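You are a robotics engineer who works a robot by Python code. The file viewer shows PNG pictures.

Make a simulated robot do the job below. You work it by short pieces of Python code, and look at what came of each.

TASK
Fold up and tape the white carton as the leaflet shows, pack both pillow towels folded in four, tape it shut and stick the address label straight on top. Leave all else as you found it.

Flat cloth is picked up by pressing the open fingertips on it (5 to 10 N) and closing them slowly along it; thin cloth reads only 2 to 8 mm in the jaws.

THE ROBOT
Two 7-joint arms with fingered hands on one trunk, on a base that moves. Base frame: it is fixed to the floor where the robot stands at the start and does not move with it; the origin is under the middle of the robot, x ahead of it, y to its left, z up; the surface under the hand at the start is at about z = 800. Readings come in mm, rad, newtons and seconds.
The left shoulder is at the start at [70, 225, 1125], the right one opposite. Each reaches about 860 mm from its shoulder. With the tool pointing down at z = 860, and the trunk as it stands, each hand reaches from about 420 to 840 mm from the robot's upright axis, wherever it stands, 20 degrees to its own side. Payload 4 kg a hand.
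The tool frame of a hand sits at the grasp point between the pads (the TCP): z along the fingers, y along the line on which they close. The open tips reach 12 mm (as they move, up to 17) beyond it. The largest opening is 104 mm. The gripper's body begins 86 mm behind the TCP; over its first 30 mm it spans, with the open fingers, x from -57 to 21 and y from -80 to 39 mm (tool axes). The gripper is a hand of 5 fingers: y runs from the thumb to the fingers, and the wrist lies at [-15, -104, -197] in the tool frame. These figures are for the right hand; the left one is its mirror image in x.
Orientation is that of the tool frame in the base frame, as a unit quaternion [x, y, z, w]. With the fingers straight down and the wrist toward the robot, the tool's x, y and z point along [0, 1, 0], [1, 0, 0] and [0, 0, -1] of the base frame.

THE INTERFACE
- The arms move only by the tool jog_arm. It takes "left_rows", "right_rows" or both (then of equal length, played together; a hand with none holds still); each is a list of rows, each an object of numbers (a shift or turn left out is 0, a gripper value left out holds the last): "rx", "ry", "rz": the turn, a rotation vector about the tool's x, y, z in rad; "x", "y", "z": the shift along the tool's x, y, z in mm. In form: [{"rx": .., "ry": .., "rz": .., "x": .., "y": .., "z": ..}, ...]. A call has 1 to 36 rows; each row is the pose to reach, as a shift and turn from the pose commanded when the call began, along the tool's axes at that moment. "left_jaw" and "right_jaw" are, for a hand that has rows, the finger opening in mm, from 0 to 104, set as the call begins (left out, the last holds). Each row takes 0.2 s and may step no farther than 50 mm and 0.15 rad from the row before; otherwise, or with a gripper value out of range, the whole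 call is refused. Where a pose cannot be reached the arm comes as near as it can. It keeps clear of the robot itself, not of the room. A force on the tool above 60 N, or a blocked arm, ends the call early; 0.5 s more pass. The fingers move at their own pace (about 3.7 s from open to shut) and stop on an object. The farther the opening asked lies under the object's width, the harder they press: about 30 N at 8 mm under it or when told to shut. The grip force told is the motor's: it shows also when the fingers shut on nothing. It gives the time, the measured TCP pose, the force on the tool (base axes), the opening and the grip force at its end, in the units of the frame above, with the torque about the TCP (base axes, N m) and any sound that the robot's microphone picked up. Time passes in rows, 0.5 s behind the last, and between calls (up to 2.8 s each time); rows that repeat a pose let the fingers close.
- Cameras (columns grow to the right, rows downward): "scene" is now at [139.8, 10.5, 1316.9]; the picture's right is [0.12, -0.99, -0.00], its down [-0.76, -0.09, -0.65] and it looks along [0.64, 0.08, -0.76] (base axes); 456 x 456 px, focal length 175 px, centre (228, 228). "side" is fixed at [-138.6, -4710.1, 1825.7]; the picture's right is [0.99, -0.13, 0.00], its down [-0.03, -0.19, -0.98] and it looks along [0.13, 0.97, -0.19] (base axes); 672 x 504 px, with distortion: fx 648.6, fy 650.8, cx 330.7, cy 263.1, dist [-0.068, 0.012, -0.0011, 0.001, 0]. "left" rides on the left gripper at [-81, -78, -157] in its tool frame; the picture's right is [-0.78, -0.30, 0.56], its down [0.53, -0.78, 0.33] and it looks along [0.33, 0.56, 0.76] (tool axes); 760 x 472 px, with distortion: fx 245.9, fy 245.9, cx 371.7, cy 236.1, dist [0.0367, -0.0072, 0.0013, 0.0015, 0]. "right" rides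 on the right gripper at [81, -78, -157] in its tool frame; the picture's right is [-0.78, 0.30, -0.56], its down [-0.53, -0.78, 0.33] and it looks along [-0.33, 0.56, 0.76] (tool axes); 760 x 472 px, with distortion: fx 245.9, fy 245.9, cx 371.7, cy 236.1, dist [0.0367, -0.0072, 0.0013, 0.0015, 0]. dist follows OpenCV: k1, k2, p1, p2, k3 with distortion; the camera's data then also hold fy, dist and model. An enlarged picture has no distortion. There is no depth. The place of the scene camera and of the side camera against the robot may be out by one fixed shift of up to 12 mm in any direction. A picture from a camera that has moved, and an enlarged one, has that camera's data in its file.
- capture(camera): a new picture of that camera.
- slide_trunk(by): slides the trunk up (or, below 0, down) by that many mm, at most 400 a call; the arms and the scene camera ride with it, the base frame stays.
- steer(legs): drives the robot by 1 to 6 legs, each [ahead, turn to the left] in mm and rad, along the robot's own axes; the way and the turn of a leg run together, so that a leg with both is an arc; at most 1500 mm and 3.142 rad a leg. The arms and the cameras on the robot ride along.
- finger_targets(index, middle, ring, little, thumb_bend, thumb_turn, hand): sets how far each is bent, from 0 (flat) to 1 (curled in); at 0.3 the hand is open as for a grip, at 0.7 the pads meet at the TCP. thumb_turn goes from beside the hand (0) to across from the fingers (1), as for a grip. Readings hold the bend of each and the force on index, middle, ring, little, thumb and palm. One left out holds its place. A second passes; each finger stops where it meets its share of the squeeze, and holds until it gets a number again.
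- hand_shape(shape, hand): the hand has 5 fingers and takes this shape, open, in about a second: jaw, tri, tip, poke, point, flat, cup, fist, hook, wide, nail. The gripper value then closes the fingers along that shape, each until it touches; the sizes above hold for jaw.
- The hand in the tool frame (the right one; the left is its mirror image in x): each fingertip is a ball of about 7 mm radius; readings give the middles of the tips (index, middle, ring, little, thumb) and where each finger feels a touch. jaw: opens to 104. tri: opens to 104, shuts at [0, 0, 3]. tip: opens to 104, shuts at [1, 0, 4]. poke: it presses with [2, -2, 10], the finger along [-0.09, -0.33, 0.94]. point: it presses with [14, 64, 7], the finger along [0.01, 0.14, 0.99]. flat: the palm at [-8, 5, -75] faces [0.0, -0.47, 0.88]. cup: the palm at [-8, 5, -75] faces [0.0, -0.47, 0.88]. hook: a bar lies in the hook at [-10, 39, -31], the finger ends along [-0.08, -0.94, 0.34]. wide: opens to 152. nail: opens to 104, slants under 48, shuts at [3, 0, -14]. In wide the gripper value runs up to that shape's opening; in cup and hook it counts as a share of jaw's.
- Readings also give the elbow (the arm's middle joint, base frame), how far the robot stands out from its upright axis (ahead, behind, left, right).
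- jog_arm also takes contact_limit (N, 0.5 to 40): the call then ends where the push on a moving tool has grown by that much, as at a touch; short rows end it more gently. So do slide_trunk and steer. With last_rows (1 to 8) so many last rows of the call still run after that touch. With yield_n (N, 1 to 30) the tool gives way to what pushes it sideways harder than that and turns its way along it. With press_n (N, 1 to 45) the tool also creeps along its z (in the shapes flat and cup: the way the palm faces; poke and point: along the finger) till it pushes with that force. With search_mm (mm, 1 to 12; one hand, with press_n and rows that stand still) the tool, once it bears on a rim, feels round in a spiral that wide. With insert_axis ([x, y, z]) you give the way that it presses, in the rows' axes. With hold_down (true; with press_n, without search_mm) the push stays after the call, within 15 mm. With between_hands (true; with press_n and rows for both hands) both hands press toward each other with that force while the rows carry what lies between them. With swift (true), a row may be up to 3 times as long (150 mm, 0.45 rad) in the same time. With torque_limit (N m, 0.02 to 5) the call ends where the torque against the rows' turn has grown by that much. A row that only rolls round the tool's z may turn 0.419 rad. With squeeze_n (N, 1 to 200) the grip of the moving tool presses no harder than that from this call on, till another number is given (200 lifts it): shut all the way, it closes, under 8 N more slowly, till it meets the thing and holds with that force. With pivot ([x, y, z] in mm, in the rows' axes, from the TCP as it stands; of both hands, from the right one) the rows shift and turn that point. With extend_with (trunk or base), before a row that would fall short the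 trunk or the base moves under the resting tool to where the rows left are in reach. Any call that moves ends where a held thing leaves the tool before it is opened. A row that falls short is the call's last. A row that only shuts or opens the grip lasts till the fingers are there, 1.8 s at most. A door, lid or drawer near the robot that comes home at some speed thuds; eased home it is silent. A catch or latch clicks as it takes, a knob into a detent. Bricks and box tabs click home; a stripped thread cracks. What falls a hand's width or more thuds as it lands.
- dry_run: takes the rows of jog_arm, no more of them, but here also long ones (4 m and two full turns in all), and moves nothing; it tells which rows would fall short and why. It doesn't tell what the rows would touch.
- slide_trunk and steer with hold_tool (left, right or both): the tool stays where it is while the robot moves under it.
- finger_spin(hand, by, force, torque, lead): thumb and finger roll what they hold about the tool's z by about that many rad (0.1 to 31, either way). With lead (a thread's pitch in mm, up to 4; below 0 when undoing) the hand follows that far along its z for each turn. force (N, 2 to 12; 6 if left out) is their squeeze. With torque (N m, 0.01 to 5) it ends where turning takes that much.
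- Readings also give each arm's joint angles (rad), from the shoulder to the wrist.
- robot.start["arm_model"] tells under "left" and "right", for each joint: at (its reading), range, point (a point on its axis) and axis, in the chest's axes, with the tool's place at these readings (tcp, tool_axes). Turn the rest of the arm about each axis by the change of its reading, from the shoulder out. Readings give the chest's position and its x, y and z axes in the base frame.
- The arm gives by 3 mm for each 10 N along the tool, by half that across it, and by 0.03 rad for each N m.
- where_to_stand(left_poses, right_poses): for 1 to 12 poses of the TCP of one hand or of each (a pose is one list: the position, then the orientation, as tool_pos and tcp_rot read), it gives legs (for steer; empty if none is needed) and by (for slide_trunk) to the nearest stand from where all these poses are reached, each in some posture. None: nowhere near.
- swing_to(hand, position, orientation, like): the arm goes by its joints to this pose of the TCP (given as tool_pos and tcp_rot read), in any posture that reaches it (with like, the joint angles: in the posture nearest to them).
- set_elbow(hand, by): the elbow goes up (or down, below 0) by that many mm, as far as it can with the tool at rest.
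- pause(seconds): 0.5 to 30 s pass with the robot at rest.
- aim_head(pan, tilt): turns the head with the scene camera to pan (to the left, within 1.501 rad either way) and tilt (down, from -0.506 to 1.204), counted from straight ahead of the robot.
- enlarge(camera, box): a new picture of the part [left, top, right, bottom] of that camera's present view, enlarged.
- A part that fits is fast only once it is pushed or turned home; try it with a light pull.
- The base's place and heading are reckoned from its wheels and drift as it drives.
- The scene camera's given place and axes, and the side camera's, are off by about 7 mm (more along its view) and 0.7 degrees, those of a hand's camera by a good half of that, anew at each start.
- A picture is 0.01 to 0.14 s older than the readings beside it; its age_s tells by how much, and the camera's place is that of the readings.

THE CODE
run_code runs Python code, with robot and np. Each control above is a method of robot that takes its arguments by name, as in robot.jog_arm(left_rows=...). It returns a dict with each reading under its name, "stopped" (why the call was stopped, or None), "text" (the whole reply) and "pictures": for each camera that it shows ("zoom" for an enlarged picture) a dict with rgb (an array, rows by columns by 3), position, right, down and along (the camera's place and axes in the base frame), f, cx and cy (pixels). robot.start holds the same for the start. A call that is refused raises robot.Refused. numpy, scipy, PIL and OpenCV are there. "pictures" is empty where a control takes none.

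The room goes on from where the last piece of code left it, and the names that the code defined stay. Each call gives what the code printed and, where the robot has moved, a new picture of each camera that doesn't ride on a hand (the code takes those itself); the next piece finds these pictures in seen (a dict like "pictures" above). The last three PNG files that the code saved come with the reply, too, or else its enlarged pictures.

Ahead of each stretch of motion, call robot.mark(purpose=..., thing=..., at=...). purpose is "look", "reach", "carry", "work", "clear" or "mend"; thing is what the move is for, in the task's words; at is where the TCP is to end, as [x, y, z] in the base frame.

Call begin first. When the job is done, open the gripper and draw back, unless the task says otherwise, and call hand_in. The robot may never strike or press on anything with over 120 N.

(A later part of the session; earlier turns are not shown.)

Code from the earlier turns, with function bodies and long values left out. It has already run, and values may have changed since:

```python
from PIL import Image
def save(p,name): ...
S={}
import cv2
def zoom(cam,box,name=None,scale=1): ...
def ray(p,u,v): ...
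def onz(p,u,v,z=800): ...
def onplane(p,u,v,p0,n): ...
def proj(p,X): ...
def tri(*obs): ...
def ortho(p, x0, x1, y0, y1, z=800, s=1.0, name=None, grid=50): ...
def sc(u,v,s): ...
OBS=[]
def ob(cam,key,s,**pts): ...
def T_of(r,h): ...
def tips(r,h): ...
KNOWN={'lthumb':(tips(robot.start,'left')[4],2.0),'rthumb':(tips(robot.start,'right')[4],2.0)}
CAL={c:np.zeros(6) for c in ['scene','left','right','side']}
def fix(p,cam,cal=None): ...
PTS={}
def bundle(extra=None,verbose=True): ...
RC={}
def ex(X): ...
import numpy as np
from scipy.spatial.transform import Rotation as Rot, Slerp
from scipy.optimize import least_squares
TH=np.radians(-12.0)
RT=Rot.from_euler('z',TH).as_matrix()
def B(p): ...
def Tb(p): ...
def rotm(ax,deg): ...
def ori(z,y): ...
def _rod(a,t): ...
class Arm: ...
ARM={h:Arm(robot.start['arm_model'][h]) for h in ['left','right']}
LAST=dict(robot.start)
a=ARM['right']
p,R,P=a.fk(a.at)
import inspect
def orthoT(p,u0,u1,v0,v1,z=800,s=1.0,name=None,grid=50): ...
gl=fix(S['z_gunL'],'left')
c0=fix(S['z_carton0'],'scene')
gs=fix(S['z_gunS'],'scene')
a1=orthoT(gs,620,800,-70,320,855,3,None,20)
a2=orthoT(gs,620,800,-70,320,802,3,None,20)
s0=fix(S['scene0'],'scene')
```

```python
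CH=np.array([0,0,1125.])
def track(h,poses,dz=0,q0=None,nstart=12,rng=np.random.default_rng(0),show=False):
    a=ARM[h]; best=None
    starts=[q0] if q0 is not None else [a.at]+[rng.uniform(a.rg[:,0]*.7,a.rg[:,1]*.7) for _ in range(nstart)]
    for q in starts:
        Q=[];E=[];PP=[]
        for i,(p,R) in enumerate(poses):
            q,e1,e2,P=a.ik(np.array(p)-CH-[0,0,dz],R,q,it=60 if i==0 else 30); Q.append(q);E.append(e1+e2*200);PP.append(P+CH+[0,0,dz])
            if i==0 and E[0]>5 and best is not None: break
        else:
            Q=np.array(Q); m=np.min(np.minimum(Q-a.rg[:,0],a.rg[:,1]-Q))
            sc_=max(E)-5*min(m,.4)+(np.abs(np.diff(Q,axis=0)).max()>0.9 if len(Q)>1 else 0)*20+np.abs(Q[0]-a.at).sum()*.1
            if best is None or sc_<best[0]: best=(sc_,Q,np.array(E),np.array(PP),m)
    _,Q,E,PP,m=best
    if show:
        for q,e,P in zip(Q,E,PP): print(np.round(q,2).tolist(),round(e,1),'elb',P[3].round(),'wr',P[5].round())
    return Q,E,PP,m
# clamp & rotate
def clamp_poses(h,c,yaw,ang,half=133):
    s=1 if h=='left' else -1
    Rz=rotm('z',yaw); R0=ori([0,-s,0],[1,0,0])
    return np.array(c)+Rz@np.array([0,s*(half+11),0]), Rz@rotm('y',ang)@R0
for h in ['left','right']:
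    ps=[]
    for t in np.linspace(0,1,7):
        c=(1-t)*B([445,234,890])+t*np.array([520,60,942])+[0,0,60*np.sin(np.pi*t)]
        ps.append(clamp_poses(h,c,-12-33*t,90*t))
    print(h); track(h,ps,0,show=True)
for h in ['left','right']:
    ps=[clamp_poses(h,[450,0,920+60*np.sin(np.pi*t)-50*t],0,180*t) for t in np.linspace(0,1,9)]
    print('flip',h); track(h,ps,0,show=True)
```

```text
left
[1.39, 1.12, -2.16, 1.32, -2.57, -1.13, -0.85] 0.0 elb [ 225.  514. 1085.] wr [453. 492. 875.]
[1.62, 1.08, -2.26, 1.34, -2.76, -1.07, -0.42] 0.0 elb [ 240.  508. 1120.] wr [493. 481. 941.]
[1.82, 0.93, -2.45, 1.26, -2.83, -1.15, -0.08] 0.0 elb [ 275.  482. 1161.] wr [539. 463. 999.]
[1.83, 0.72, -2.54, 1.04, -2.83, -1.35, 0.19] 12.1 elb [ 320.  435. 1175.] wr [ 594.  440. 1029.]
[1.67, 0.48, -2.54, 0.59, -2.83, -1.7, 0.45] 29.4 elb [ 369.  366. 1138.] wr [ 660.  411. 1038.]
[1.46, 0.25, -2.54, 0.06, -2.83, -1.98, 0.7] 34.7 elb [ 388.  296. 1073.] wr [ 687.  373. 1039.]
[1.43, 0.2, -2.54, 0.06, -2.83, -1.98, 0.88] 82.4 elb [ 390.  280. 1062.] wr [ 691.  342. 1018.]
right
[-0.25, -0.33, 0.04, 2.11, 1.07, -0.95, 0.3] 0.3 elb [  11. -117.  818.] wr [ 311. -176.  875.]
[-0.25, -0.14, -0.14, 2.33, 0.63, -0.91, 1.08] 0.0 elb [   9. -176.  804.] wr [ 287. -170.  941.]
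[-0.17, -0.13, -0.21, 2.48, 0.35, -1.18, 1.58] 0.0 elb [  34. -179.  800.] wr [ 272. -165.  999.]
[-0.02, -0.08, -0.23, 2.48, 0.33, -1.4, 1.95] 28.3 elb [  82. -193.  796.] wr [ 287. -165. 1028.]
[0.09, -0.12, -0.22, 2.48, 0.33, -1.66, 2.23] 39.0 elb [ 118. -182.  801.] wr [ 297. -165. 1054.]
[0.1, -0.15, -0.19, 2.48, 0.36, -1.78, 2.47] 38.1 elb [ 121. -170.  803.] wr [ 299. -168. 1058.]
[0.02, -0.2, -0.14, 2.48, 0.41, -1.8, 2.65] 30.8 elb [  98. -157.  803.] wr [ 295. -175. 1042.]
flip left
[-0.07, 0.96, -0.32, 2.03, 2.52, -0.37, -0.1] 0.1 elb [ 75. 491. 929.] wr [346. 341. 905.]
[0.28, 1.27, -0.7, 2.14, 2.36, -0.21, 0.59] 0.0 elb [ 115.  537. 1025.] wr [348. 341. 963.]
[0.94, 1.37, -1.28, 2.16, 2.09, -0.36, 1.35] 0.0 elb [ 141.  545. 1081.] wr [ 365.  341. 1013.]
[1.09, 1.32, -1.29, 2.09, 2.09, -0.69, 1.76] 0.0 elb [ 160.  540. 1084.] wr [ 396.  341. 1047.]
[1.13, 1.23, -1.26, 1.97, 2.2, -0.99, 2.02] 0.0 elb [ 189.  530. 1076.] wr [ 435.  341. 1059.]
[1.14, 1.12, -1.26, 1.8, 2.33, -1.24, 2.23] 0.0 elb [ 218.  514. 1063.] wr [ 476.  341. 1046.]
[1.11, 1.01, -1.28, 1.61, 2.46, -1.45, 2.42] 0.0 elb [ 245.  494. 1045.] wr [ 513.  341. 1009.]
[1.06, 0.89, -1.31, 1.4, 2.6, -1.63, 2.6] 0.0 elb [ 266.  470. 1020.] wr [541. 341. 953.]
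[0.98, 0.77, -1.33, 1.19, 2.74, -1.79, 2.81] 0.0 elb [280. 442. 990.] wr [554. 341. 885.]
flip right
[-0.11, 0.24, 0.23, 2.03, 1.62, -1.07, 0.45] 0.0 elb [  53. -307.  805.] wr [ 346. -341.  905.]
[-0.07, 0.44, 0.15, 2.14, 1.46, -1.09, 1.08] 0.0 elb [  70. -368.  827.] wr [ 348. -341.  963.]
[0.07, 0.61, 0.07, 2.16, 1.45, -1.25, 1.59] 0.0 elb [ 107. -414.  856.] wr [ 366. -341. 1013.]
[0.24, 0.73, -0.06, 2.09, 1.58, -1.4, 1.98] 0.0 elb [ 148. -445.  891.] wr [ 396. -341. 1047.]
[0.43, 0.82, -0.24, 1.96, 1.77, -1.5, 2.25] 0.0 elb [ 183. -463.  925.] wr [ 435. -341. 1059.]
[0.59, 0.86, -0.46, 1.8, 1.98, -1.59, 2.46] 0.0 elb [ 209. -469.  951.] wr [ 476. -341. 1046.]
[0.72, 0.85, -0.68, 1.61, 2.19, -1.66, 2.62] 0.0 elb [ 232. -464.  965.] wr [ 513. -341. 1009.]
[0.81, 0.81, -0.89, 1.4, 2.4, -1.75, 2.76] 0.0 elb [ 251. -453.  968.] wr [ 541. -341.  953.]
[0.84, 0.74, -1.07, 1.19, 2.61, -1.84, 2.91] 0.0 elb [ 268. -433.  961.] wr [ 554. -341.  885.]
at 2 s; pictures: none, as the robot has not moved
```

```python
def hand_caps(h,p,R,gap=104,thumb=True):
    m=np.array([1 if h=='right' else -1,1,1]); g=gap/104
    C=[((-15,-104,-197),(-15,-71,-153),42),((-15,-71,-153),(-15,-50,-125),40),((85,-84,-166),(85,-84,-166),28),((85,-84,-166),(0,-75,-160),12)]
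    for x,dz in [(8,0),(-11,0),(-29,-2),(-45,-18)]:
        tip=(x*0.92,7+52*g,3+dz); dip=(x,20+45*g,-13+dz*.8); pip=(x,38+24*g,-36-5*g+dz*.5); mcp=(x,33,-78+dz*.3)
        C+=[(tip,dip,7.5),(dip,pip,9),(pip,mcp,10),(mcp,(x*.6-6,-45,-118),16)]
    if thumb: C+=[((0,-8-52*g,2),(0,-22-31*g,-16),8),((0,-22-31*g,-16),(0,-30-14*g,-51),10),((0,-30-14*g,-51),(0,-32,-90),16)]
    return [(p+R@(np.array(a)*m),p+R@(np.array(b)*m),r) for a,b,r in C]
def arm_caps(P): return [(P[1],P[3],58),(P[3],P[5],48)]
def segd(a,b,c,d):
    u=b-a;v=d-c;w=a-c;A=u@u+1e-9;Bb=u@v;C=v@v+1e-9;D=u@w;E=v@w;den=A*C-Bb*Bb
    s=np.clip((Bb*E-C*D)/den,0,1) if den>1e-6 else 0.
    t=np.clip((Bb*s+E)/C,0,1); s=np.clip((Bb*t-D)/A,0,1)
    return np.linalg.norm(w+s*u-t*v)
def capd(C1,C2): return min(segd(a,b,c,d)-r-s for a,b,r in C1 for c,d,s in C2)
# gun frame: origin roller centre, axes (a,b,c): a=-h (towards head), b blade side, c up when lying
def gun_caps(o,G):
    f=lambda h,b,c=0:o+G@np.array([-h,b,c])
    C=[(f(175,31),f(283,31),18),(f(0,0,-24),f(0,0,24),12)]
    for k in range(8):
        t=k*np.pi/4; C.append((f(105+36*np.cos(t),60+36*np.sin(t),-10),f(105+36*np.cos(t),60+36*np.sin(t),10),20))
    return C
def gunG(yaw,phi):  # seam direction of travel m at 'yaw'; phi>0 handle trailing
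    m=rotm('z',yaw)@[1,0,0]; up=np.array([0,0,1.]); ph=np.radians(phi)
    hh=np.cos(ph)*up-np.sin(ph)*m; b=-np.cos(ph)*m-np.sin(ph)*up
    return np.stack([-hh,b,np.cross(-hh,b)],1),m
def grip_in_gun(beta,hg=190,depth=3):
    be=np.radians(beta); z=np.array([np.sin(be),0,-np.cos(be)])
    return np.array([-hg,31,0.])+z*depth, ori(z,[0,1,0])
def tape_path(c,yaw,top,ph0=30,ph1=-10,ph2=-65):
    out=[]
    for s,z,ph in [(-143,-50,ph0),(-143,0,ph0-10),(-130,12,ph1+10),(-60,12,ph1),(30,12,ph1),(130,12,ph1-15),(143,0,ph2+15),(143,-50,ph2),(143,-50,-35)]:
        G,m=gunG(yaw,ph); out.append((np.array([c[0],c[1],top+z])+m*s,G))
    return out
def torso(dz): return [(np.array([30,-110,1000+dz]),np.array([30,110,1000+dz]),100),(np.array([30,-110,1120+dz]),np.array([30,110,1120+dz]),110),(np.array([60,0,1250+dz]),np.array([90,0,1320+dz]),70)]
for top in [993,905]:
  for beta in [0,30]:
    for c,yaw in [((470,80),75),((500,80),65),((470,150),90),((470,0),75)]:
      for dz in [top-993+100]:
        gp,gR=grip_in_gun(beta); TP=tape_path(c,yaw,top)
        ps=[(o+G@gp,G@gR) for o,G in TP]
        Q,E,PP,m=track('left',ps,dz,nstart=5)
        dt=min(capd(hand_caps('left',*x,22)+arm_caps(P)[1:],torso(dz)) for x,P in zip(ps,PP))
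        zmin=min(min(min(a[2],b[2])-r for a,b,r in hand_caps('left',*x,22)+arm_caps(P)[1:]) for x,P in zip(ps,PP))
        print(top,beta,c,yaw,dz,'err',E.max().round(),'margin %.2f'%m,'torso',round(dt),'zmin',round(zmin),np.round(Q[0],1),np.round(Q[-2],1))
```

```text
993 0 (470, 80) 75 100 err 16.0 margin 0.03 torso 57 zmin 911 [ 1.2  0.1 -1.6  2.2  0.  -1.4 -0.8] [-0.1  1.  -0.2  1.6  0.5  0.9  0. ]
993 0 (500, 80) 65 100 err 0.0 margin 0.07 torso 68 zmin 911 [ 1.8  0.1 -2.   2.3  0.  -1.1 -0. ] [ 0.4  0.8 -0.3  1.2  0.1  1.   0.4]
993 0 (470, 150) 90 100 err 43.0 margin 0.03 torso 88 zmin 911 [ 1.8  0.  -2.   2.2  0.2 -1.4  0. ] [ 0.7  1.6 -1.6  1.8 -1.8 -1.5  2.6]
993 0 (470, 0) 75 100 err 0.0 margin 0.06 torso 57 zmin 911 [ 1.9 -0.3 -2.   1.9  0.3 -1.2  0.1] [ 0.5  1.2 -1.1  1.8 -2.  -1.   2.6]
993 30 (470, 80) 75 100 err 0.0 margin 0.09 torso 68 zmin 904 [ 0.8 -0.3 -1.1  2.   0.1 -1.9 -1.1] [ 0.3  0.4  0.5  1.3  2.2 -1.5 -1.8]
993 30 (500, 80) 65 100 err 0.0 margin 0.22 torso 70 zmin 951 [ 1.8  0.  -1.7  2.1  0.8 -1.2 -0.3] [ 0.7  0.6 -0.   0.7  2.4 -1.6 -2. ]
993 30 (470, 150) 90 100 err 0.0 margin 0.04 torso 119 zmin 882 [ 0.9 -0.2 -1.   2.   0.1 -1.9 -1. ] [ 0.1  0.4  0.8  1.5  2.1 -1.5 -1.7]
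993 30 (470, 0) 75 100 err 0.0 margin 0.04 torso 79 zmin 899 [ 1.2 -0.4 -1.3  1.7  0.4 -1.6 -0.7] [ 0.2  0.5  0.2  1.5  2.4 -1.2 -1.9]
905 0 (470, 80) 75 12 err 16.0 margin 0.03 torso 57 zmin 823 [ 0.7 -0.  -1.2  2.2 -0.1 -1.3 -1.3] [ 0.1  1.2 -0.6  1.6  0.9  1.1 -0.2]
905 0 (500, 80) 65 12 err 0.0 margin 0.07 torso 68 zmin 823 [ 1.8  0.1 -2.   2.3  0.  -1.1 -0. ] [ 0.4  0.8 -0.3  1.2  0.1  1.   0.4]
905 0 (470, 150) 90 12 err 43.0 margin 0.03 torso 88 zmin 823 [ 1.8  0.  -2.   2.2  0.2 -1.4  0. ] [ 0.7  1.6 -1.6  1.8 -1.8 -1.5  2.6]
905 0 (470, 0) 75 12 err 0.0 margin 0.06 torso 57 zmin 775 [ 1.7 -0.2 -1.9  1.9  0.2 -1.2 -0.2] [-0.   0.3  0.3  1.8 -0.7  0.8  0.8]
905 30 (470, 80) 75 12 err 0.0 margin 0.12 torso 68 zmin 818 [ 0.9 -0.3 -1.1  2.   0.2 -1.8 -1. ] [ 0.3  0.5  0.5  1.3  2.2 -1.5 -1.8]
905 30 (500, 80) 65 12 err 0.0 margin 0.22 torso 70 zmin 863 [ 1.8  0.  -1.7  2.1  0.8 -1.2 -0.3] [ 0.7  0.6 -0.   0.7  2.4 -1.6 -2. ]
905 30 (470, 150) 90 12 err 0.0 margin 0.04 torso 119 zmin 792 [ 1.2 -0.1 -1.2  2.   0.4 -1.8 -0.6] [ 0.1  0.4  0.9  1.5  2.1 -1.5 -1.7]
905 30 (470, 0) 75 12 err 0.0 margin 0.08 torso 79 zmin 821 [ 1.8 -0.3 -1.7  1.7  0.9 -1.2 -0.2] [ 0.1  0.6  0.2  1.5  2.4 -1.1 -1.9]
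at 2 s; pictures: none, as the robot has not moved
```

```python
from scipy.interpolate import PchipInterpolator
CMD={}; LOG=[]
def meas(h,r=None):
    p,R=T_of(r or LAST,h); return Tb(p),RT.T@R
def upd(r,sync=()):
    global LAST
    LAST=r; LOG.append({k:v for k,v in r.items() if k not in('pictures',)})
    for h in sync: CMD[h]=meas(h,r)
    return r
for h in ['left','right']: CMD[h]=meas(h,robot.start)
def tipsT(h,r=None): return Tb(tips(r or LAST,h))
def rep(hs=('left','right'),r=None,tp=False):
    r=r or LAST
    print('t',r['t'],'stopped:',r['stopped'],'chest z',r['chest position'][2], {k:v for k,v in r.items() if 'sound' in k or 'hear' in k})
    for h in hs:
        p,R=meas(h,r); c=CMD[h]
        print(' ',h,'tcp',p,'err',p-c[0],'aerr %.3f'%Rot.from_matrix(R@c[1].T).magnitude(),'F',Tb(r[h+'_contact_force']),'M',np.round(Tb(r[h+'_wrist_torque']),2).tolist(),'gap',r[h+'_finger_gap'],'grip',r[h+'_gripper_force'],'ff',r[h+'_finger forces'])
        print('    q',np.round(r[h+'_joint angles'],2).tolist(),'elb',Tb(r[h+'_elbow']).round())
        if tp: print('    tips',tipsT(h,r).round(1).tolist())
    known=('t:','left_','right_','trunk','robot x','stands','chest','head')
    for l in r['text'].split('\n'):
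        if not l.startswith(known): print('  >>',l)
def dense(h,wps,smooth=True,start=None):
    W=[start or CMD[h]]+[(np.array(p,float),R) for p,R in wps]
    P=np.array([w[0] for w in W]); Rs=Rot.from_matrix(np.array([w[1] for w in W]))
    d=np.maximum(np.linalg.norm(np.diff(P,axis=0),axis=1)/45,(Rs[1:]*Rs[:-1].inv()).magnitude()/0.135)+1e-3
    s=np.r_[0,np.cumsum(d)]; ss=np.linspace(0,s[-1],400)
    PP=PchipInterpolator(s,P)(ss) if smooth and len(W)>2 else np.stack([np.interp(ss,s,P[:,i]) for i in range(3)],1)
    RR=Slerp(s,Rs)(ss)
    c=np.r_[0,np.cumsum(np.maximum(np.linalg.norm(np.diff(PP,axis=0),axis=1)/45,(RR[1:]*RR[:-1].inv()).magnitude()/0.135)+1e-7)]
    return PP,RR,c
def prof(n,e=1.5):
    t=np.arange(n)+.5; w=np.minimum(1,np.minimum(t,n-t)/e) if e>0 else np.ones(n); return np.cumsum(w)/w.sum()
def resample(D,n,e=1.5):
    PP,RR,c=D; f=prof(n,e)*c[-1]; f=np.clip(f,0,c[-1])
    return list(zip(np.stack([np.interp(f,c,PP[:,i]) for i in range(3)],1),Slerp(c,RR)(f).as_matrix()))
def torows(h,poses,start=None):
    p0,R0=start or CMD[h]; rows=[]
    for p,R in poses:
        d=R0.T@(p-p0); w=Rot.from_matrix(R0.T@R).as_rotvec()
        rows.append(dict(x=float(d[0]),y=float(d[1]),z=float(d[2]),rx=float(w[0]),ry=float(w[1]),rz=float(w[2])))
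    return rows
def mk(left=None,right=None,speed=1.0,n=None,smooth=True,e=1.5):
    D={h:dense(h,w,smooth) for h,w in(('left',left),('right',right)) if w}
    if n is None: n=int(np.ceil(max(d[2][-1] for d in D.values())/speed+e))
    return {h:resample(d,n,e) for h,d in D.items()}
def play(PS,lj=None,rj=None,hold=0,dry=False,**kw):
    PS={h:list(p)+[p[-1]]*hold for h,p in PS.items()}
    n=len(next(iter(PS.values())))
    if dry:
        idx=np.unique(np.linspace(0,n-1,min(n,36)).round().astype(int))
        r=robot.dry_run(**{h+'_rows':torows(h,[p[i] for i in idx]) for h,p in PS.items()}); print('dry',n,'rows:',r['text']); return r
    k=int(np.ceil(n/36)); m=int(np.ceil(n/k))
    for i in range(0,n,m):
        a={h+'_rows':torows(h,p[i:i+m]) for h,p in PS.items()}
        if i==0:
            if lj is not None: a['left_jaw']=lj
            if rj is not None: a['right_jaw']=rj
        r=upd(robot.jog_arm(**a,**kw))
        for h,p in PS.items():
            CMD[h]=p[i:i+m][-1]
            if r['stopped'] or 'press_n' in kw or 'yield_n' in kw: CMD[h]=meas(h)
        if r['stopped']: break
    return r
def go(left=None,right=None,speed=1.0,n=None,smooth=True,e=1.5,**kw): return play(mk(left,right,speed,n,smooth,e),**kw)
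def mark(purpose,thing,at): robot.mark(purpose=purpose,thing=thing,at=[round(float(x)) for x in B(at)])
def inT(p):
    q=dict(p)
    for k in ['position','right','down','along']: q[k]=Tb(p[k])
    return q
def cap(cam,name=None,scale=1,box=None):
    p=robot.capture(camera=cam)['pictures'][cam] if box is None else robot.enlarge(camera=cam,box=[int(b) for b in box])['pictures']['zoom']
    if name: show(p['rgb'],name,scale)
    q=inT(fix(p,cam)); q['raw']=p; q['cam']=cam; return q
def show(im,name,scale=1):
    if scale!=1: im=cv2.resize(im,None,fx=scale,fy=scale,interpolation=cv2.INTER_CUBIC)
    Image.fromarray(im).save(name)
mark('reach','white carton',[445,600,850])
upd(robot.aim_head(pan=0.3,tilt=0.87))
r=upd(robot.hand_shape(shape='flat',hand='left')); rep(); print(r['left_fingertips'],r['left_bend'])
```

```text
t 4.0 stopped: None chest z 1124.9 {}
  left tcp [ 494.1  312.1 1095.1] err [0. 0. 0.] aerr 0.000 F [0.1 0.2 0. ] M [-0.02, -0.01, -0.02] gap 0.0 grip 0.0 ff [0.0, 0.0, 0.1, 0.0, 0.0, 0.0]
    q [1.64, 0.83, -1.12, 1.88, 1.21, -1.69, 0.94] elb [ 204.  509. 1150.]
  right tcp [ 546.1 -442.8  966. ] err [ 0.  -0.1  0. ] aerr 0.000 F [0.  0.  0.1] M [0.01, 0.01, 0.01] gap 103.7 grip 0.2 ff [0.0, 0.1, 0.0, 0.1, 0.0, 0.0]
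    q [0.04, 1.07, 0.6, 1.79, 1.16, -1.6, -0.08] elb [ 198. -490.  978.]
[[-11.2, 92.8, -20.7], [10.8, 101.1, -13.8], [31.4, 93.3, -20.2], [54.6, 73.2, -32.8], [-48.4, 51.1, -43.9]] [0.01, 0.04, 0.04, 0.03, 0.34, 0.19]
at 4 s; pictures: scene, side
```

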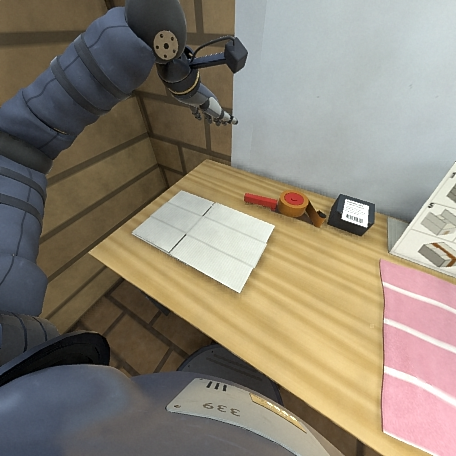

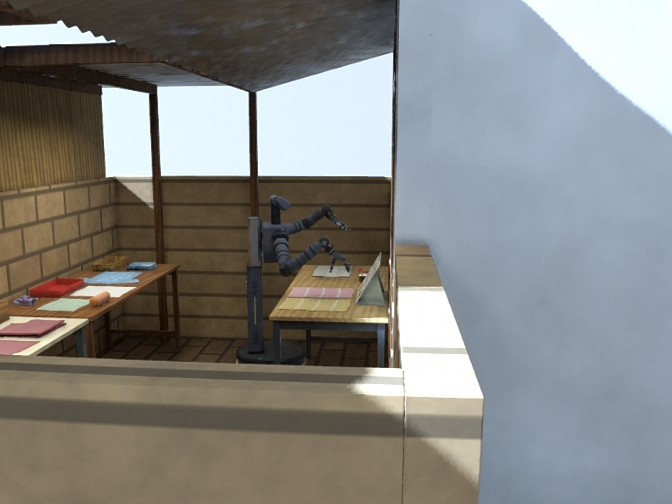

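```python
FT=np.array(LAST['left_fingertips'])
def align(a1,a2,b1,b2):
    def fr(x,y):
        x=np.array(x,float);x/=np.linalg.norm(x);y=np.array(y,float);y=y-x*(y@x);y/=np.linalg.norm(y);return np.stack([x,y,np.cross(x,y)],1)
    return fr(b1,b2)@fr(a1,a2).T
def Lflat(inc): 
    i=np.radians(inc); return align(FT[0]-FT[1],[0,.73,.68],[-1,0,0],[0,-np.cos(i),-np.sin(i)])
RL=Lflat(55); LT=(FT[0]+FT[1])/2
print(((FT-LT)@RL.T), RL@(np.array([15,-104,-197])-LT), RL@(np.array([-81,-78,-157])-LT))
RR=rotm('z',-4.9)@rotm('u',4)@ori([0,0,-1],[1,0,0])
print(np.array([[5.5,32,9],[-11,32,10],[0,-32,8]])@RR.T)
pl=np.array([445,562,845])-RL@LT
pr=np.array([445,80,850])
PS=mk(left=[(pl+[0,0,110],RL),(pl,RL)],right=[(np.array([480,-150,950]),RR),(pr,RR)])
play(PS,dry=True)
```

```text
[[-12.3  -0.   -0. ]
 [ 12.3  -0.   -0. ]
 [ 26.3  11.4  14.1]
 [ 36.8  33.4  36.6]
 [-66.3  22.9  14.6]] [-105.   147.5  200.4] [-171.1  106.6  126.5]
[[ 32.4   3.4  -8.6]
 [ 31.  -13.  -10.7]
 [-31.8   3.3  -8. ]]
dry 16 rows: every row is in reach
left fingertips at the last pose, as now bent (base frame): [[540.0, 460.0, 845.0], [564.0, 455.0, 845.0], [581.0, 462.0, 859.0], [594.0, 482.0, 882.0], [491.0, 494.0, 860.0]]
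right fingertips at the last pose, as now bent (base frame): [[509.0, -25.0, 847.0], [505.0, -42.0, 845.0], [500.0, -58.0, 848.0], [494.0, -73.0, 866.0], [396.0, 3.0, 848.0]]
at 4 s; pictures: scene, side
```

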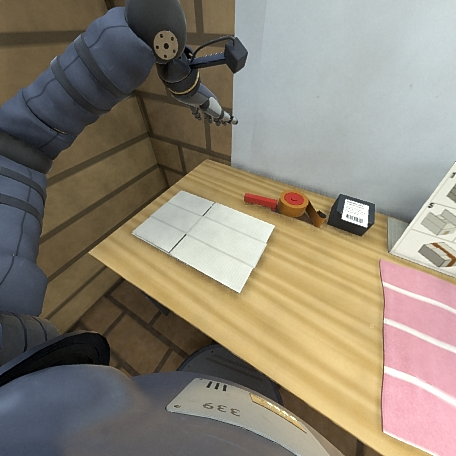

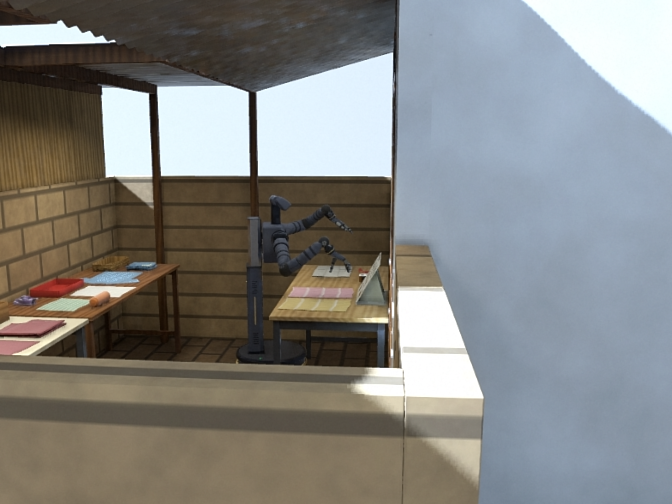

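```python
pl=np.array([445,562,825])-RL@LT
pr=np.array([445,82,835])
mark('reach','white carton',pr)
go(left=[(pl+[0,0,110],RL),(pl,RL)],right=[(np.array([480,-150,950]),RR),(pr,RR)],rj=50)
rep(tp=True); print(LAST['right_fingertips'])
L1=cap('left','a.png',1.5); R1=cap('right','b.png',1.5); S1=cap('scene','c.png',2.4,[110,160,320,330])
```

```text
t 7.9 stopped: None chest z 1124.8 {}
  left tcp [417.1 656.3 822.1] err [-0.1 -0.2 -0.6] aerr 0.006 F [-1.3 -0.9  1. ] M [0.16, 0.02, 0.24] gap 0.0 grip 0.0 ff [0.1, 0.0, 0.1, 0.0, 0.0, 0.0]
    q [1.0, 1.22, -1.04, 1.01, 1.99, -1.25, -1.94] elb [  72.  555. 1062.]
    tips [[433.2, 561.9, 824.4], [457.5, 556.0, 828.7], [473.3, 568.9, 841.9], [482.1, 595.6, 861.0], [387.5, 580.6, 844.6]]
  right tcp [445.   82.  834.5] err [-0.   0.  -0.5] aerr 0.005 F [ 1.9 -1.4  1.2] M [0.19, 0.43, 0.18] gap 50.2 grip 0.1 ff [0.1, 0.1, 0.1, 0.1, 0.0, 0.1]
    q [1.17, 0.35, -1.5, 2.07, 0.56, -1.86, 1.87] elb [ 420. -236. 1001.]
    tips [[477.7, 85.5, 831.1], [476.2, 68.4, 829.9], [475.8, 53.1, 832.3], [476.1, 35.5, 844.6], [412.6, 84.7, 831.2]]
  >> left joints allow a turn about the tool's z of: [1.571, -1.047]
  >> right joints allow a turn about the tool's z of: [1.047, -4.712]
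[[5.9, 32.3, 3.9], [-11.3, 32.2, 3.9], [-26.4, 33.1, 0.5], [-43.0, 34.8, -12.9], [-0.2, -32.5, 3.2]]
at 8 s; pictures: scene, side, a.png, b.png, c.png
```

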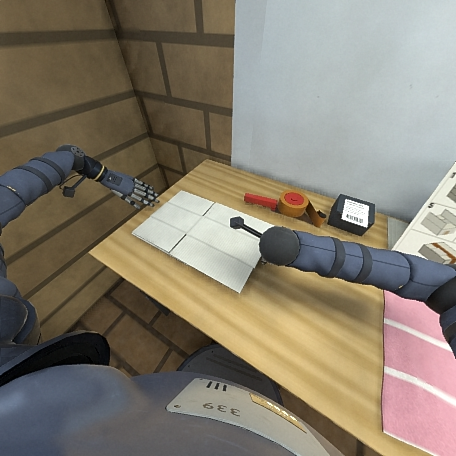

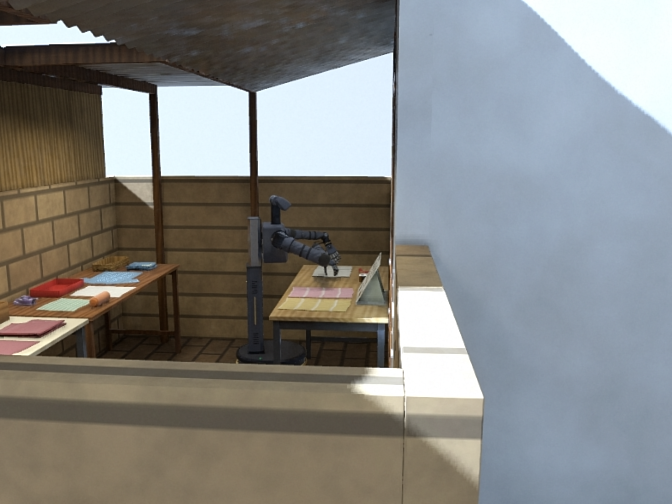

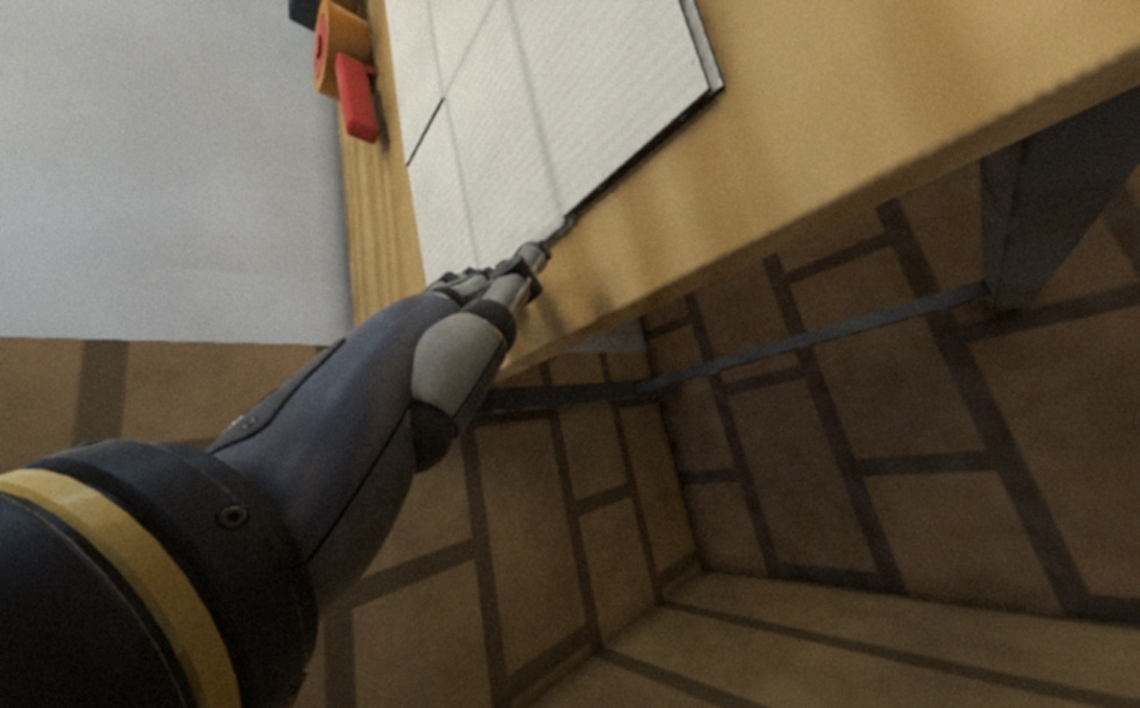

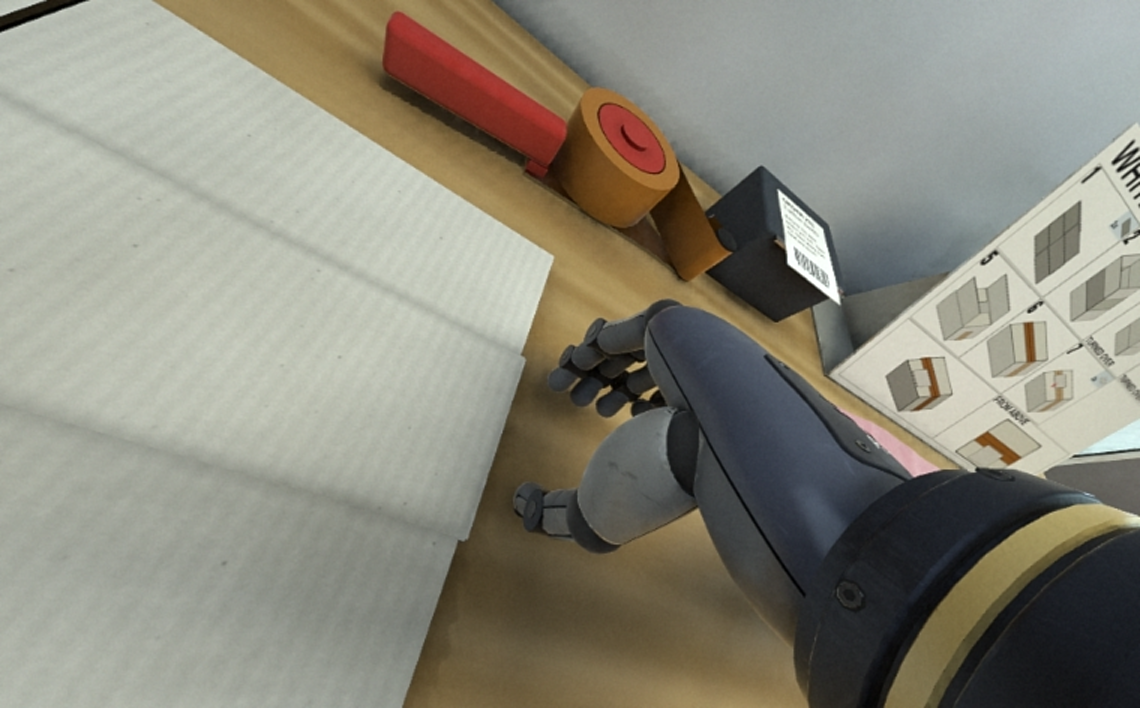

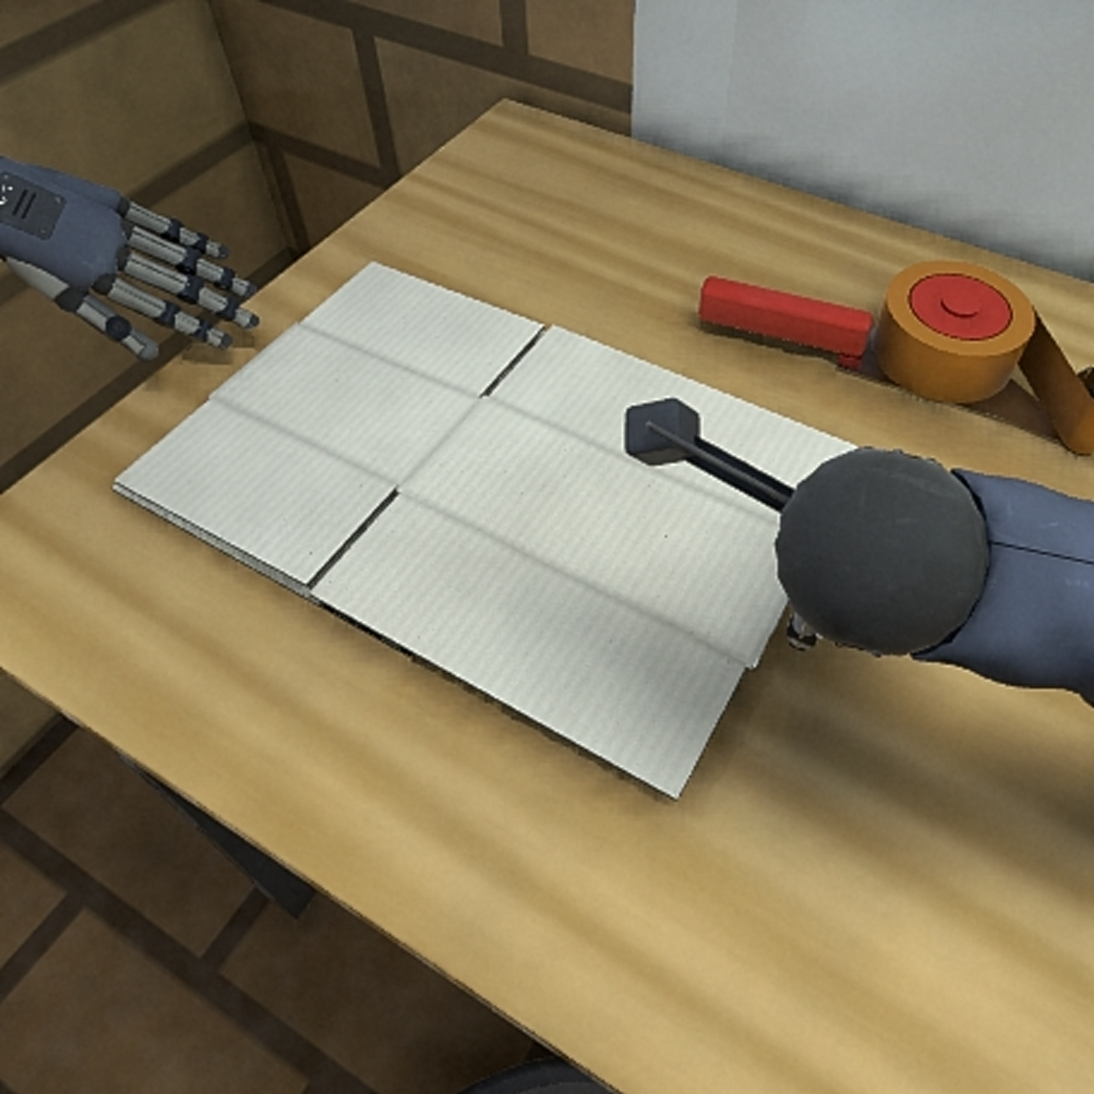

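```python
S['L1']=L1['raw'];S['R1']=R1['raw'];S['S1']=S1['raw']
print(LAST['left_fingertips'])
ob('right','R1',1.5,cFR=(553,257),wFR=(525,357),wNR=(467,540),labNR=(840,305),labFL=(779,190),labFR=(822,226),leafBL=(829,374),hub=(635,135),rindex1=(563,378))
ob('left','L1',1.5,cNL=(711,90),sF=(442,99),cFsl=(407,165),wNL=(567,214))
ob('scene','S1',2.4,cFL=(373,262),cFsl=(544,324),cFsr=(552,325),wNR=(754,667),cNR=(678,797),cNsr=(313,594),cNsl=(307,583),cNL=(113,484),wNL=(209,398),wFL=(300,322),sF=(486,396),sN=(397,490),tFL=(506,99),hub=(961,303),lindex1=(225,341),lmid1=(251,321),lthumb1=(148,349))
tl=tips(LAST,'left'); tr=tips(LAST,'right')
KNOWN.update(lindex1=(tl[0],1.0),lmid1=(tl[1],1.0),lthumb1=(tl[4],1.5),rindex1=(tr[0],1.0))
OBS[:]=[o for o in OBS if not(o[0]=='side' and o[2]=='leafTR')]
for n in ['labFL']: PTS.pop(n)
bundle(ex)
for n in ['cNR','cFR','cNL','cFL','wNR','wFR','wNL','wFL','sN','sF','hub','roller','blade','labNL','labNR','labFR','labFL']: print(n,Tb(PTS[n]))
```

```text
[[-11.2, 92.8, -20.7], [10.4, 106.1, -19.3], [32.7, 97.7, -24.0], [54.6, 73.2, -32.8], [-40.0, 56.9, -47.6]]
scene [-0.24, 0.28, -0.62] [ 1.3  6.9 19.7]
left [-0.04, -0.04, -0.59] [ 0.7 -1.1 -0.1]
right [0.93, 0.13, 0.72] [-1.  -5.9 -0.1]
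side [0.13, -0.37, -0.17] [1.6 1.  3.6]
blade [ 681.4 -156.3  855. ] ['sc0.2', 'le0.3', 'sc0.3']
cFL [682.3 408.4 805.8] ['sc0.9', 'le0.4', 'si0.2', 'sc0.2']
cFR [594.7 -15.7 812.9] ['sc0.5', 'sc0.6', 'le0.3', 'si1.2', 'ri0.4']
cFsl [643.  238.  814.6] ['sc0.5', 'sc0.6', 'le0.2', 'le0.5', 'sc1.3']
cFsr [648.1 232.5 812.1] ['sc0.8', 'sc1.2', 'le0.2', 'sc0.4']
cNL [412.3 465.9 805.7] ['sc0.6', 'le0.3', 'si0.1', 'le0.3', 'sc1.9']
cNR [318.9  42.6 812.9] ['sc0.4', 'sc0.7', 'si0.8', 'sc0.4']
cNsl [376.8 296.2 812.9] ['sc0.4', 'le0.1', 'sc0.6']
cNsr [371.5 289.8 812.2] ['sc1.2', 'si0.3', 'sc1.2']
dispNR [ 650.7 -318.9  802.6] ['sc0.3', 'ri0.1']
hub [719.4 -64.6 857.4] ['sc0.3', 'le0.3', 'ri0.2', 'sc1.0']
labFL [ 744.2 -240.7  878.1] ['sc0.9', 'ri0.4']
labFR [ 733.2 -314.8  876.8] ['sc1.7', 'ri0.2', 'ri1.0']
labNL [ 636.7 -217.   874.9] ['si0.7', 'sc0.2']
labNR [ 620.6 -291.4  874.8] ['si0.7', 'sc0.8', 'ri0.2', 'ri0.5']
leafBL [ 601.7 -394.2  804.5] ['ri1.2', 'sc0.2', 'sc1.1', 'ri1.0']
leafTL [1372.3 -791.5  810. ] ['sc0.0']
leafTR [ 669.3 -852.2 1059.5] ['ri0.3', 'sc0.9']
lindex1 [541.6 457.2 824.2] ['sc1.4']
lmid1 [563.8 447.  828.4] ['sc1.2']
lthumb [ 488.1  201.8 1093.2] ['sc0.3', 'le0.3']
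lthumb1 [500.4 486.5 844.3] ['sc1.5']
pFL [ 567.3 -361.2  804.3] ['ri0.3', 'sc0.5', 'si1.0']
pFR [ 517.4 -634.7  804.9] ['ri0.0', 'sc0.4', 'si0.8']
pNL [ 154.4 -278.8  804.2] ['sc0.3', 'si2.0']
pNR [ 100.5 -552.6  803.8] ['si0.0']
rindex1 [488.5 -16.3 832.4] ['ri0.3']
roller [ 656.3 -167.   855.5] ['sc0.2', 'le0.3', 'sc0.3']
rthumb [ 383.  -545.6  964.3] ['si4.4', 'ri1.0', 'sc5.0']
sF [559.1 253.5 813.4] ['sc0.7', 'sc0.4', 'le1.8', 'le1.7', 'sc1.4']
sN [460.9 275.1 813.1] ['sc0.8', 'le0.7', 'sc0.6']
tFL [982.6 407.9 799.2] ['sc1.0', 'si0.7', 'sc1.0']
tFR [  646.  -1159.4   800.1] ['si0.0']
tNL [297.2 545.7 800.1] ['si0.0']
wFL [530.3 370.6 876.2] ['sc0.3', 'sc0.3']
wFR [505.5  -0.6 813. ] ['sc0.5', 'sc0.3', 'le0.4', 'ri0.5']
wNL [499.4 448.6 806.9] ['sc1.0', 'le1.8', 'le2.2', 'sc0.4']
wNR [405.7  20.5 813.1] ['sc0.5', 'sc0.7', 'le0.8', 'ri0.3', 'sc0.9']
yFL [ 501.1 -703.9  804.9] ['sc0.5', 'si0.9']
yFR [ 425.3 -969.   803.5] ['ri1.0', 'sc3.7', 'si0.9']
yNL [  93.8 -585.1  803.8] ['si0.0']
yNR [  20.4 -852.3  803.8] ['si0.0']
cNR [303.1 108.  812.9]
cFR [585.  108.3 812.9]
cNL [306.5 541.4 805.7]
cFL [582.5 541.3 805.8]
wNR [392.6 104.4 813.1]
wFR [494.6 104.5 813. ]
wNL [395.2 542.6 806.9]
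wFL [441.6 472.7 876.2]
sN [393.6 364.9 813.1]
sF [494.1 364.2 813.4]
hub [717.1  86.3 857.4]
roller [676.7 -26.9 855.5]
blade [699.  -11.2 855. ]
labNL [667.9 -79.9 874.9]
labNR [ 667.6 -156.   874.8]
labFR [ 782.6 -155.5  876.8]
labFL [778.  -80.7 878.1]
at 8 s; pictures: none, as the robot has not moved
```

```python
FT=np.array(LAST['left_fingertips']); RL=Lflat(55); LT=(FT[0]+FT[1])/2
print(((FT-LT)@RL.T))
RT_=np.array(LAST['right_fingertips']); RTip=(RT_[0]+RT_[4])/2
RR=rotm('z',-5.4)@rotm('u',2)@rotm('u',-4)@rotm('z',4.9)@CMD['right'][1] if False else CMD['right'][1]
print((RT_-RTip)@RR.T)
go(left=[(np.array([445,556,804])-RL@LT,RL)],right=[(np.array([445,90,805])-RR@RTip,RR)],n=7,contact_limit=5)
rep(tp=True)
```

```text
[[-12.7  -0.    0. ]
 [ 12.7  -0.   -0. ]
 [ 27.   17.8   8.2]
 [ 32.3  48.5  21.9]
 [-57.5  11.7  26.5]]
[[ 32.5   0.3  -0.1]
 [ 31.  -16.8  -1.3]
 [ 30.6 -32.1   1. ]
 [ 30.8 -49.7  13.2]
 [-32.5  -0.3   0.1]]
t 10.4 stopped: stopped in row 7 (right hand): the force on the tool changed by as much as was asked; the commanded pose now lies on the row's line, as far along as the tool got chest z 1124.7 {}
  left tcp [395.  644.  795.1] err [0. 0. 0.] aerr 0.000 F [-2.8 -0.2  0.5] M [0.02, -0.36, 0.15] gap 0.0 grip 0.2 ff [0.2, 0.4, 0.0, 0.0, 0.1, 0.0]
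    q [0.98, 1.18, -1.06, 0.96, 1.99, -1.29, -1.68] elb [  80.  553. 1054.]
    tips [[432.5, 553.7, 806.0], [457.9, 556.6, 806.7], [471.9, 573.8, 814.0], [477.3, 604.4, 827.9], [387.2, 568.4, 831.5]]
  right tcp [445.2  86.9 812.4] err [0. 0. 0.] aerr 0.000 F [-0.1 -1.1  2.5] M [-0.06, 0.17, 0.03] gap 50.0 grip 0.0 ff [0.1, 2.0, 0.0, 0.1, 0.0, 0.0]
    q [1.13, 0.34, -1.53, 2.03, 0.51, -1.82, 1.87] elb [ 415. -233.  990.]
    tips [[477.9, 90.4, 809.1], [476.4, 73.3, 807.9], [476.1, 58.0, 810.3], [476.3, 40.4, 822.5], [412.8, 89.5, 809.0]]
  >> left joints allow a turn about the tool's z of: [1.396, -0.873]
  >> right joints allow a turn about the tool's z of: [1.047, -1.571]
  >> stopped in row 7 (right hand): the force on the tool changed by as much as was asked; the commanded pose now lies on the row's line, as far along as the tool got
at 10 s; pictures: scene, side
```

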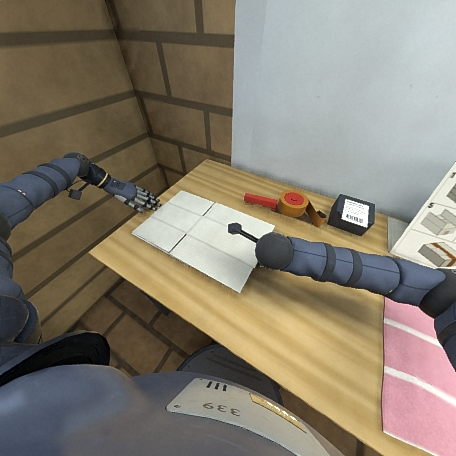

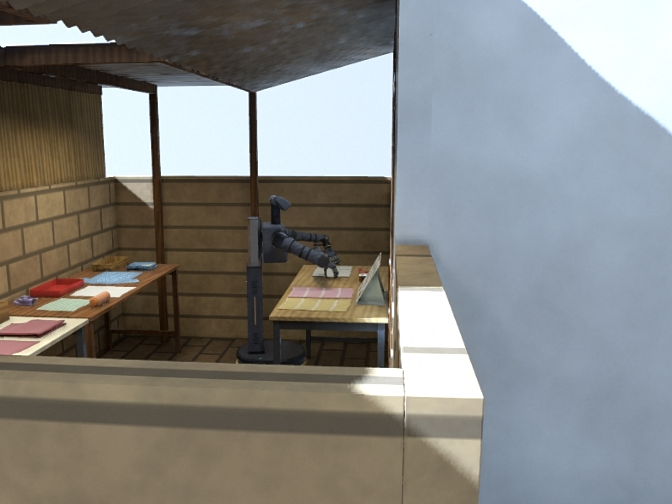

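```python
mark('work','white carton',CMD['right'][0]+[0,9,0])
pl,Rl=CMD['left']; pr,Rr=CMD['right']
go(left=[(pl+[0,-8,0.3],Rl)],right=[(pr+[0,9,0.7],Rr)],n=7,e=0,contact_limit=9)
rep(tp=True)
a=cap('right','a.png',1.5,[250,180,480,400]); b=cap('side','b.png',1.6,[305,255,365,294]); c=cap('left','c.png',1.5,[260,60,500,240])
```

```text
t 12.4 stopped: None chest z 1124.8 {}
  left tcp [394.2 638.  795.7] err [-0.9  2.   0.3] aerr 0.007 F [-0.8  4.2 -0.4] M [0.04, -0.06, 0.37] gap 96.0 grip 0.1 ff [4.9, 0.3, 0.1, 0.0, 0.0, 0.0]
    q [0.96, 1.2, -1.06, 1.0, 1.99, -1.27, -1.65] elb [  74.  553. 1056.]
    tips [[433.6, 549.5, 807.4], [457.6, 551.0, 807.1], [471.5, 568.3, 814.5], [476.7, 598.0, 829.8], [386.8, 562.3, 831.9]]
  right tcp [445.7  93.9 812.6] err [ 0.5 -1.9 -0.5] aerr 0.005 F [ 0.8 -6.5  1.5] M [0.21, 0.24, 0.23] gap 49.8 grip 0.1 ff [2.9, 1.5, 0.1, 0.0, 1.8, 0.0]
    q [1.13, 0.31, -1.53, 2.01, 0.51, -1.83, 1.87] elb [ 416. -225.  989.]
    tips [[479.1, 96.6, 809.0], [476.9, 80.2, 808.1], [476.5, 64.9, 810.6], [476.7, 47.4, 822.9], [412.7, 95.4, 809.2]]
  >> left joints allow a turn about the tool's z of: [1.571, -0.873]
  >> right joints allow a turn about the tool's z of: [1.047, -1.571]
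at 12 s; pictures: scene, side, a.png, b.png, c.png
```

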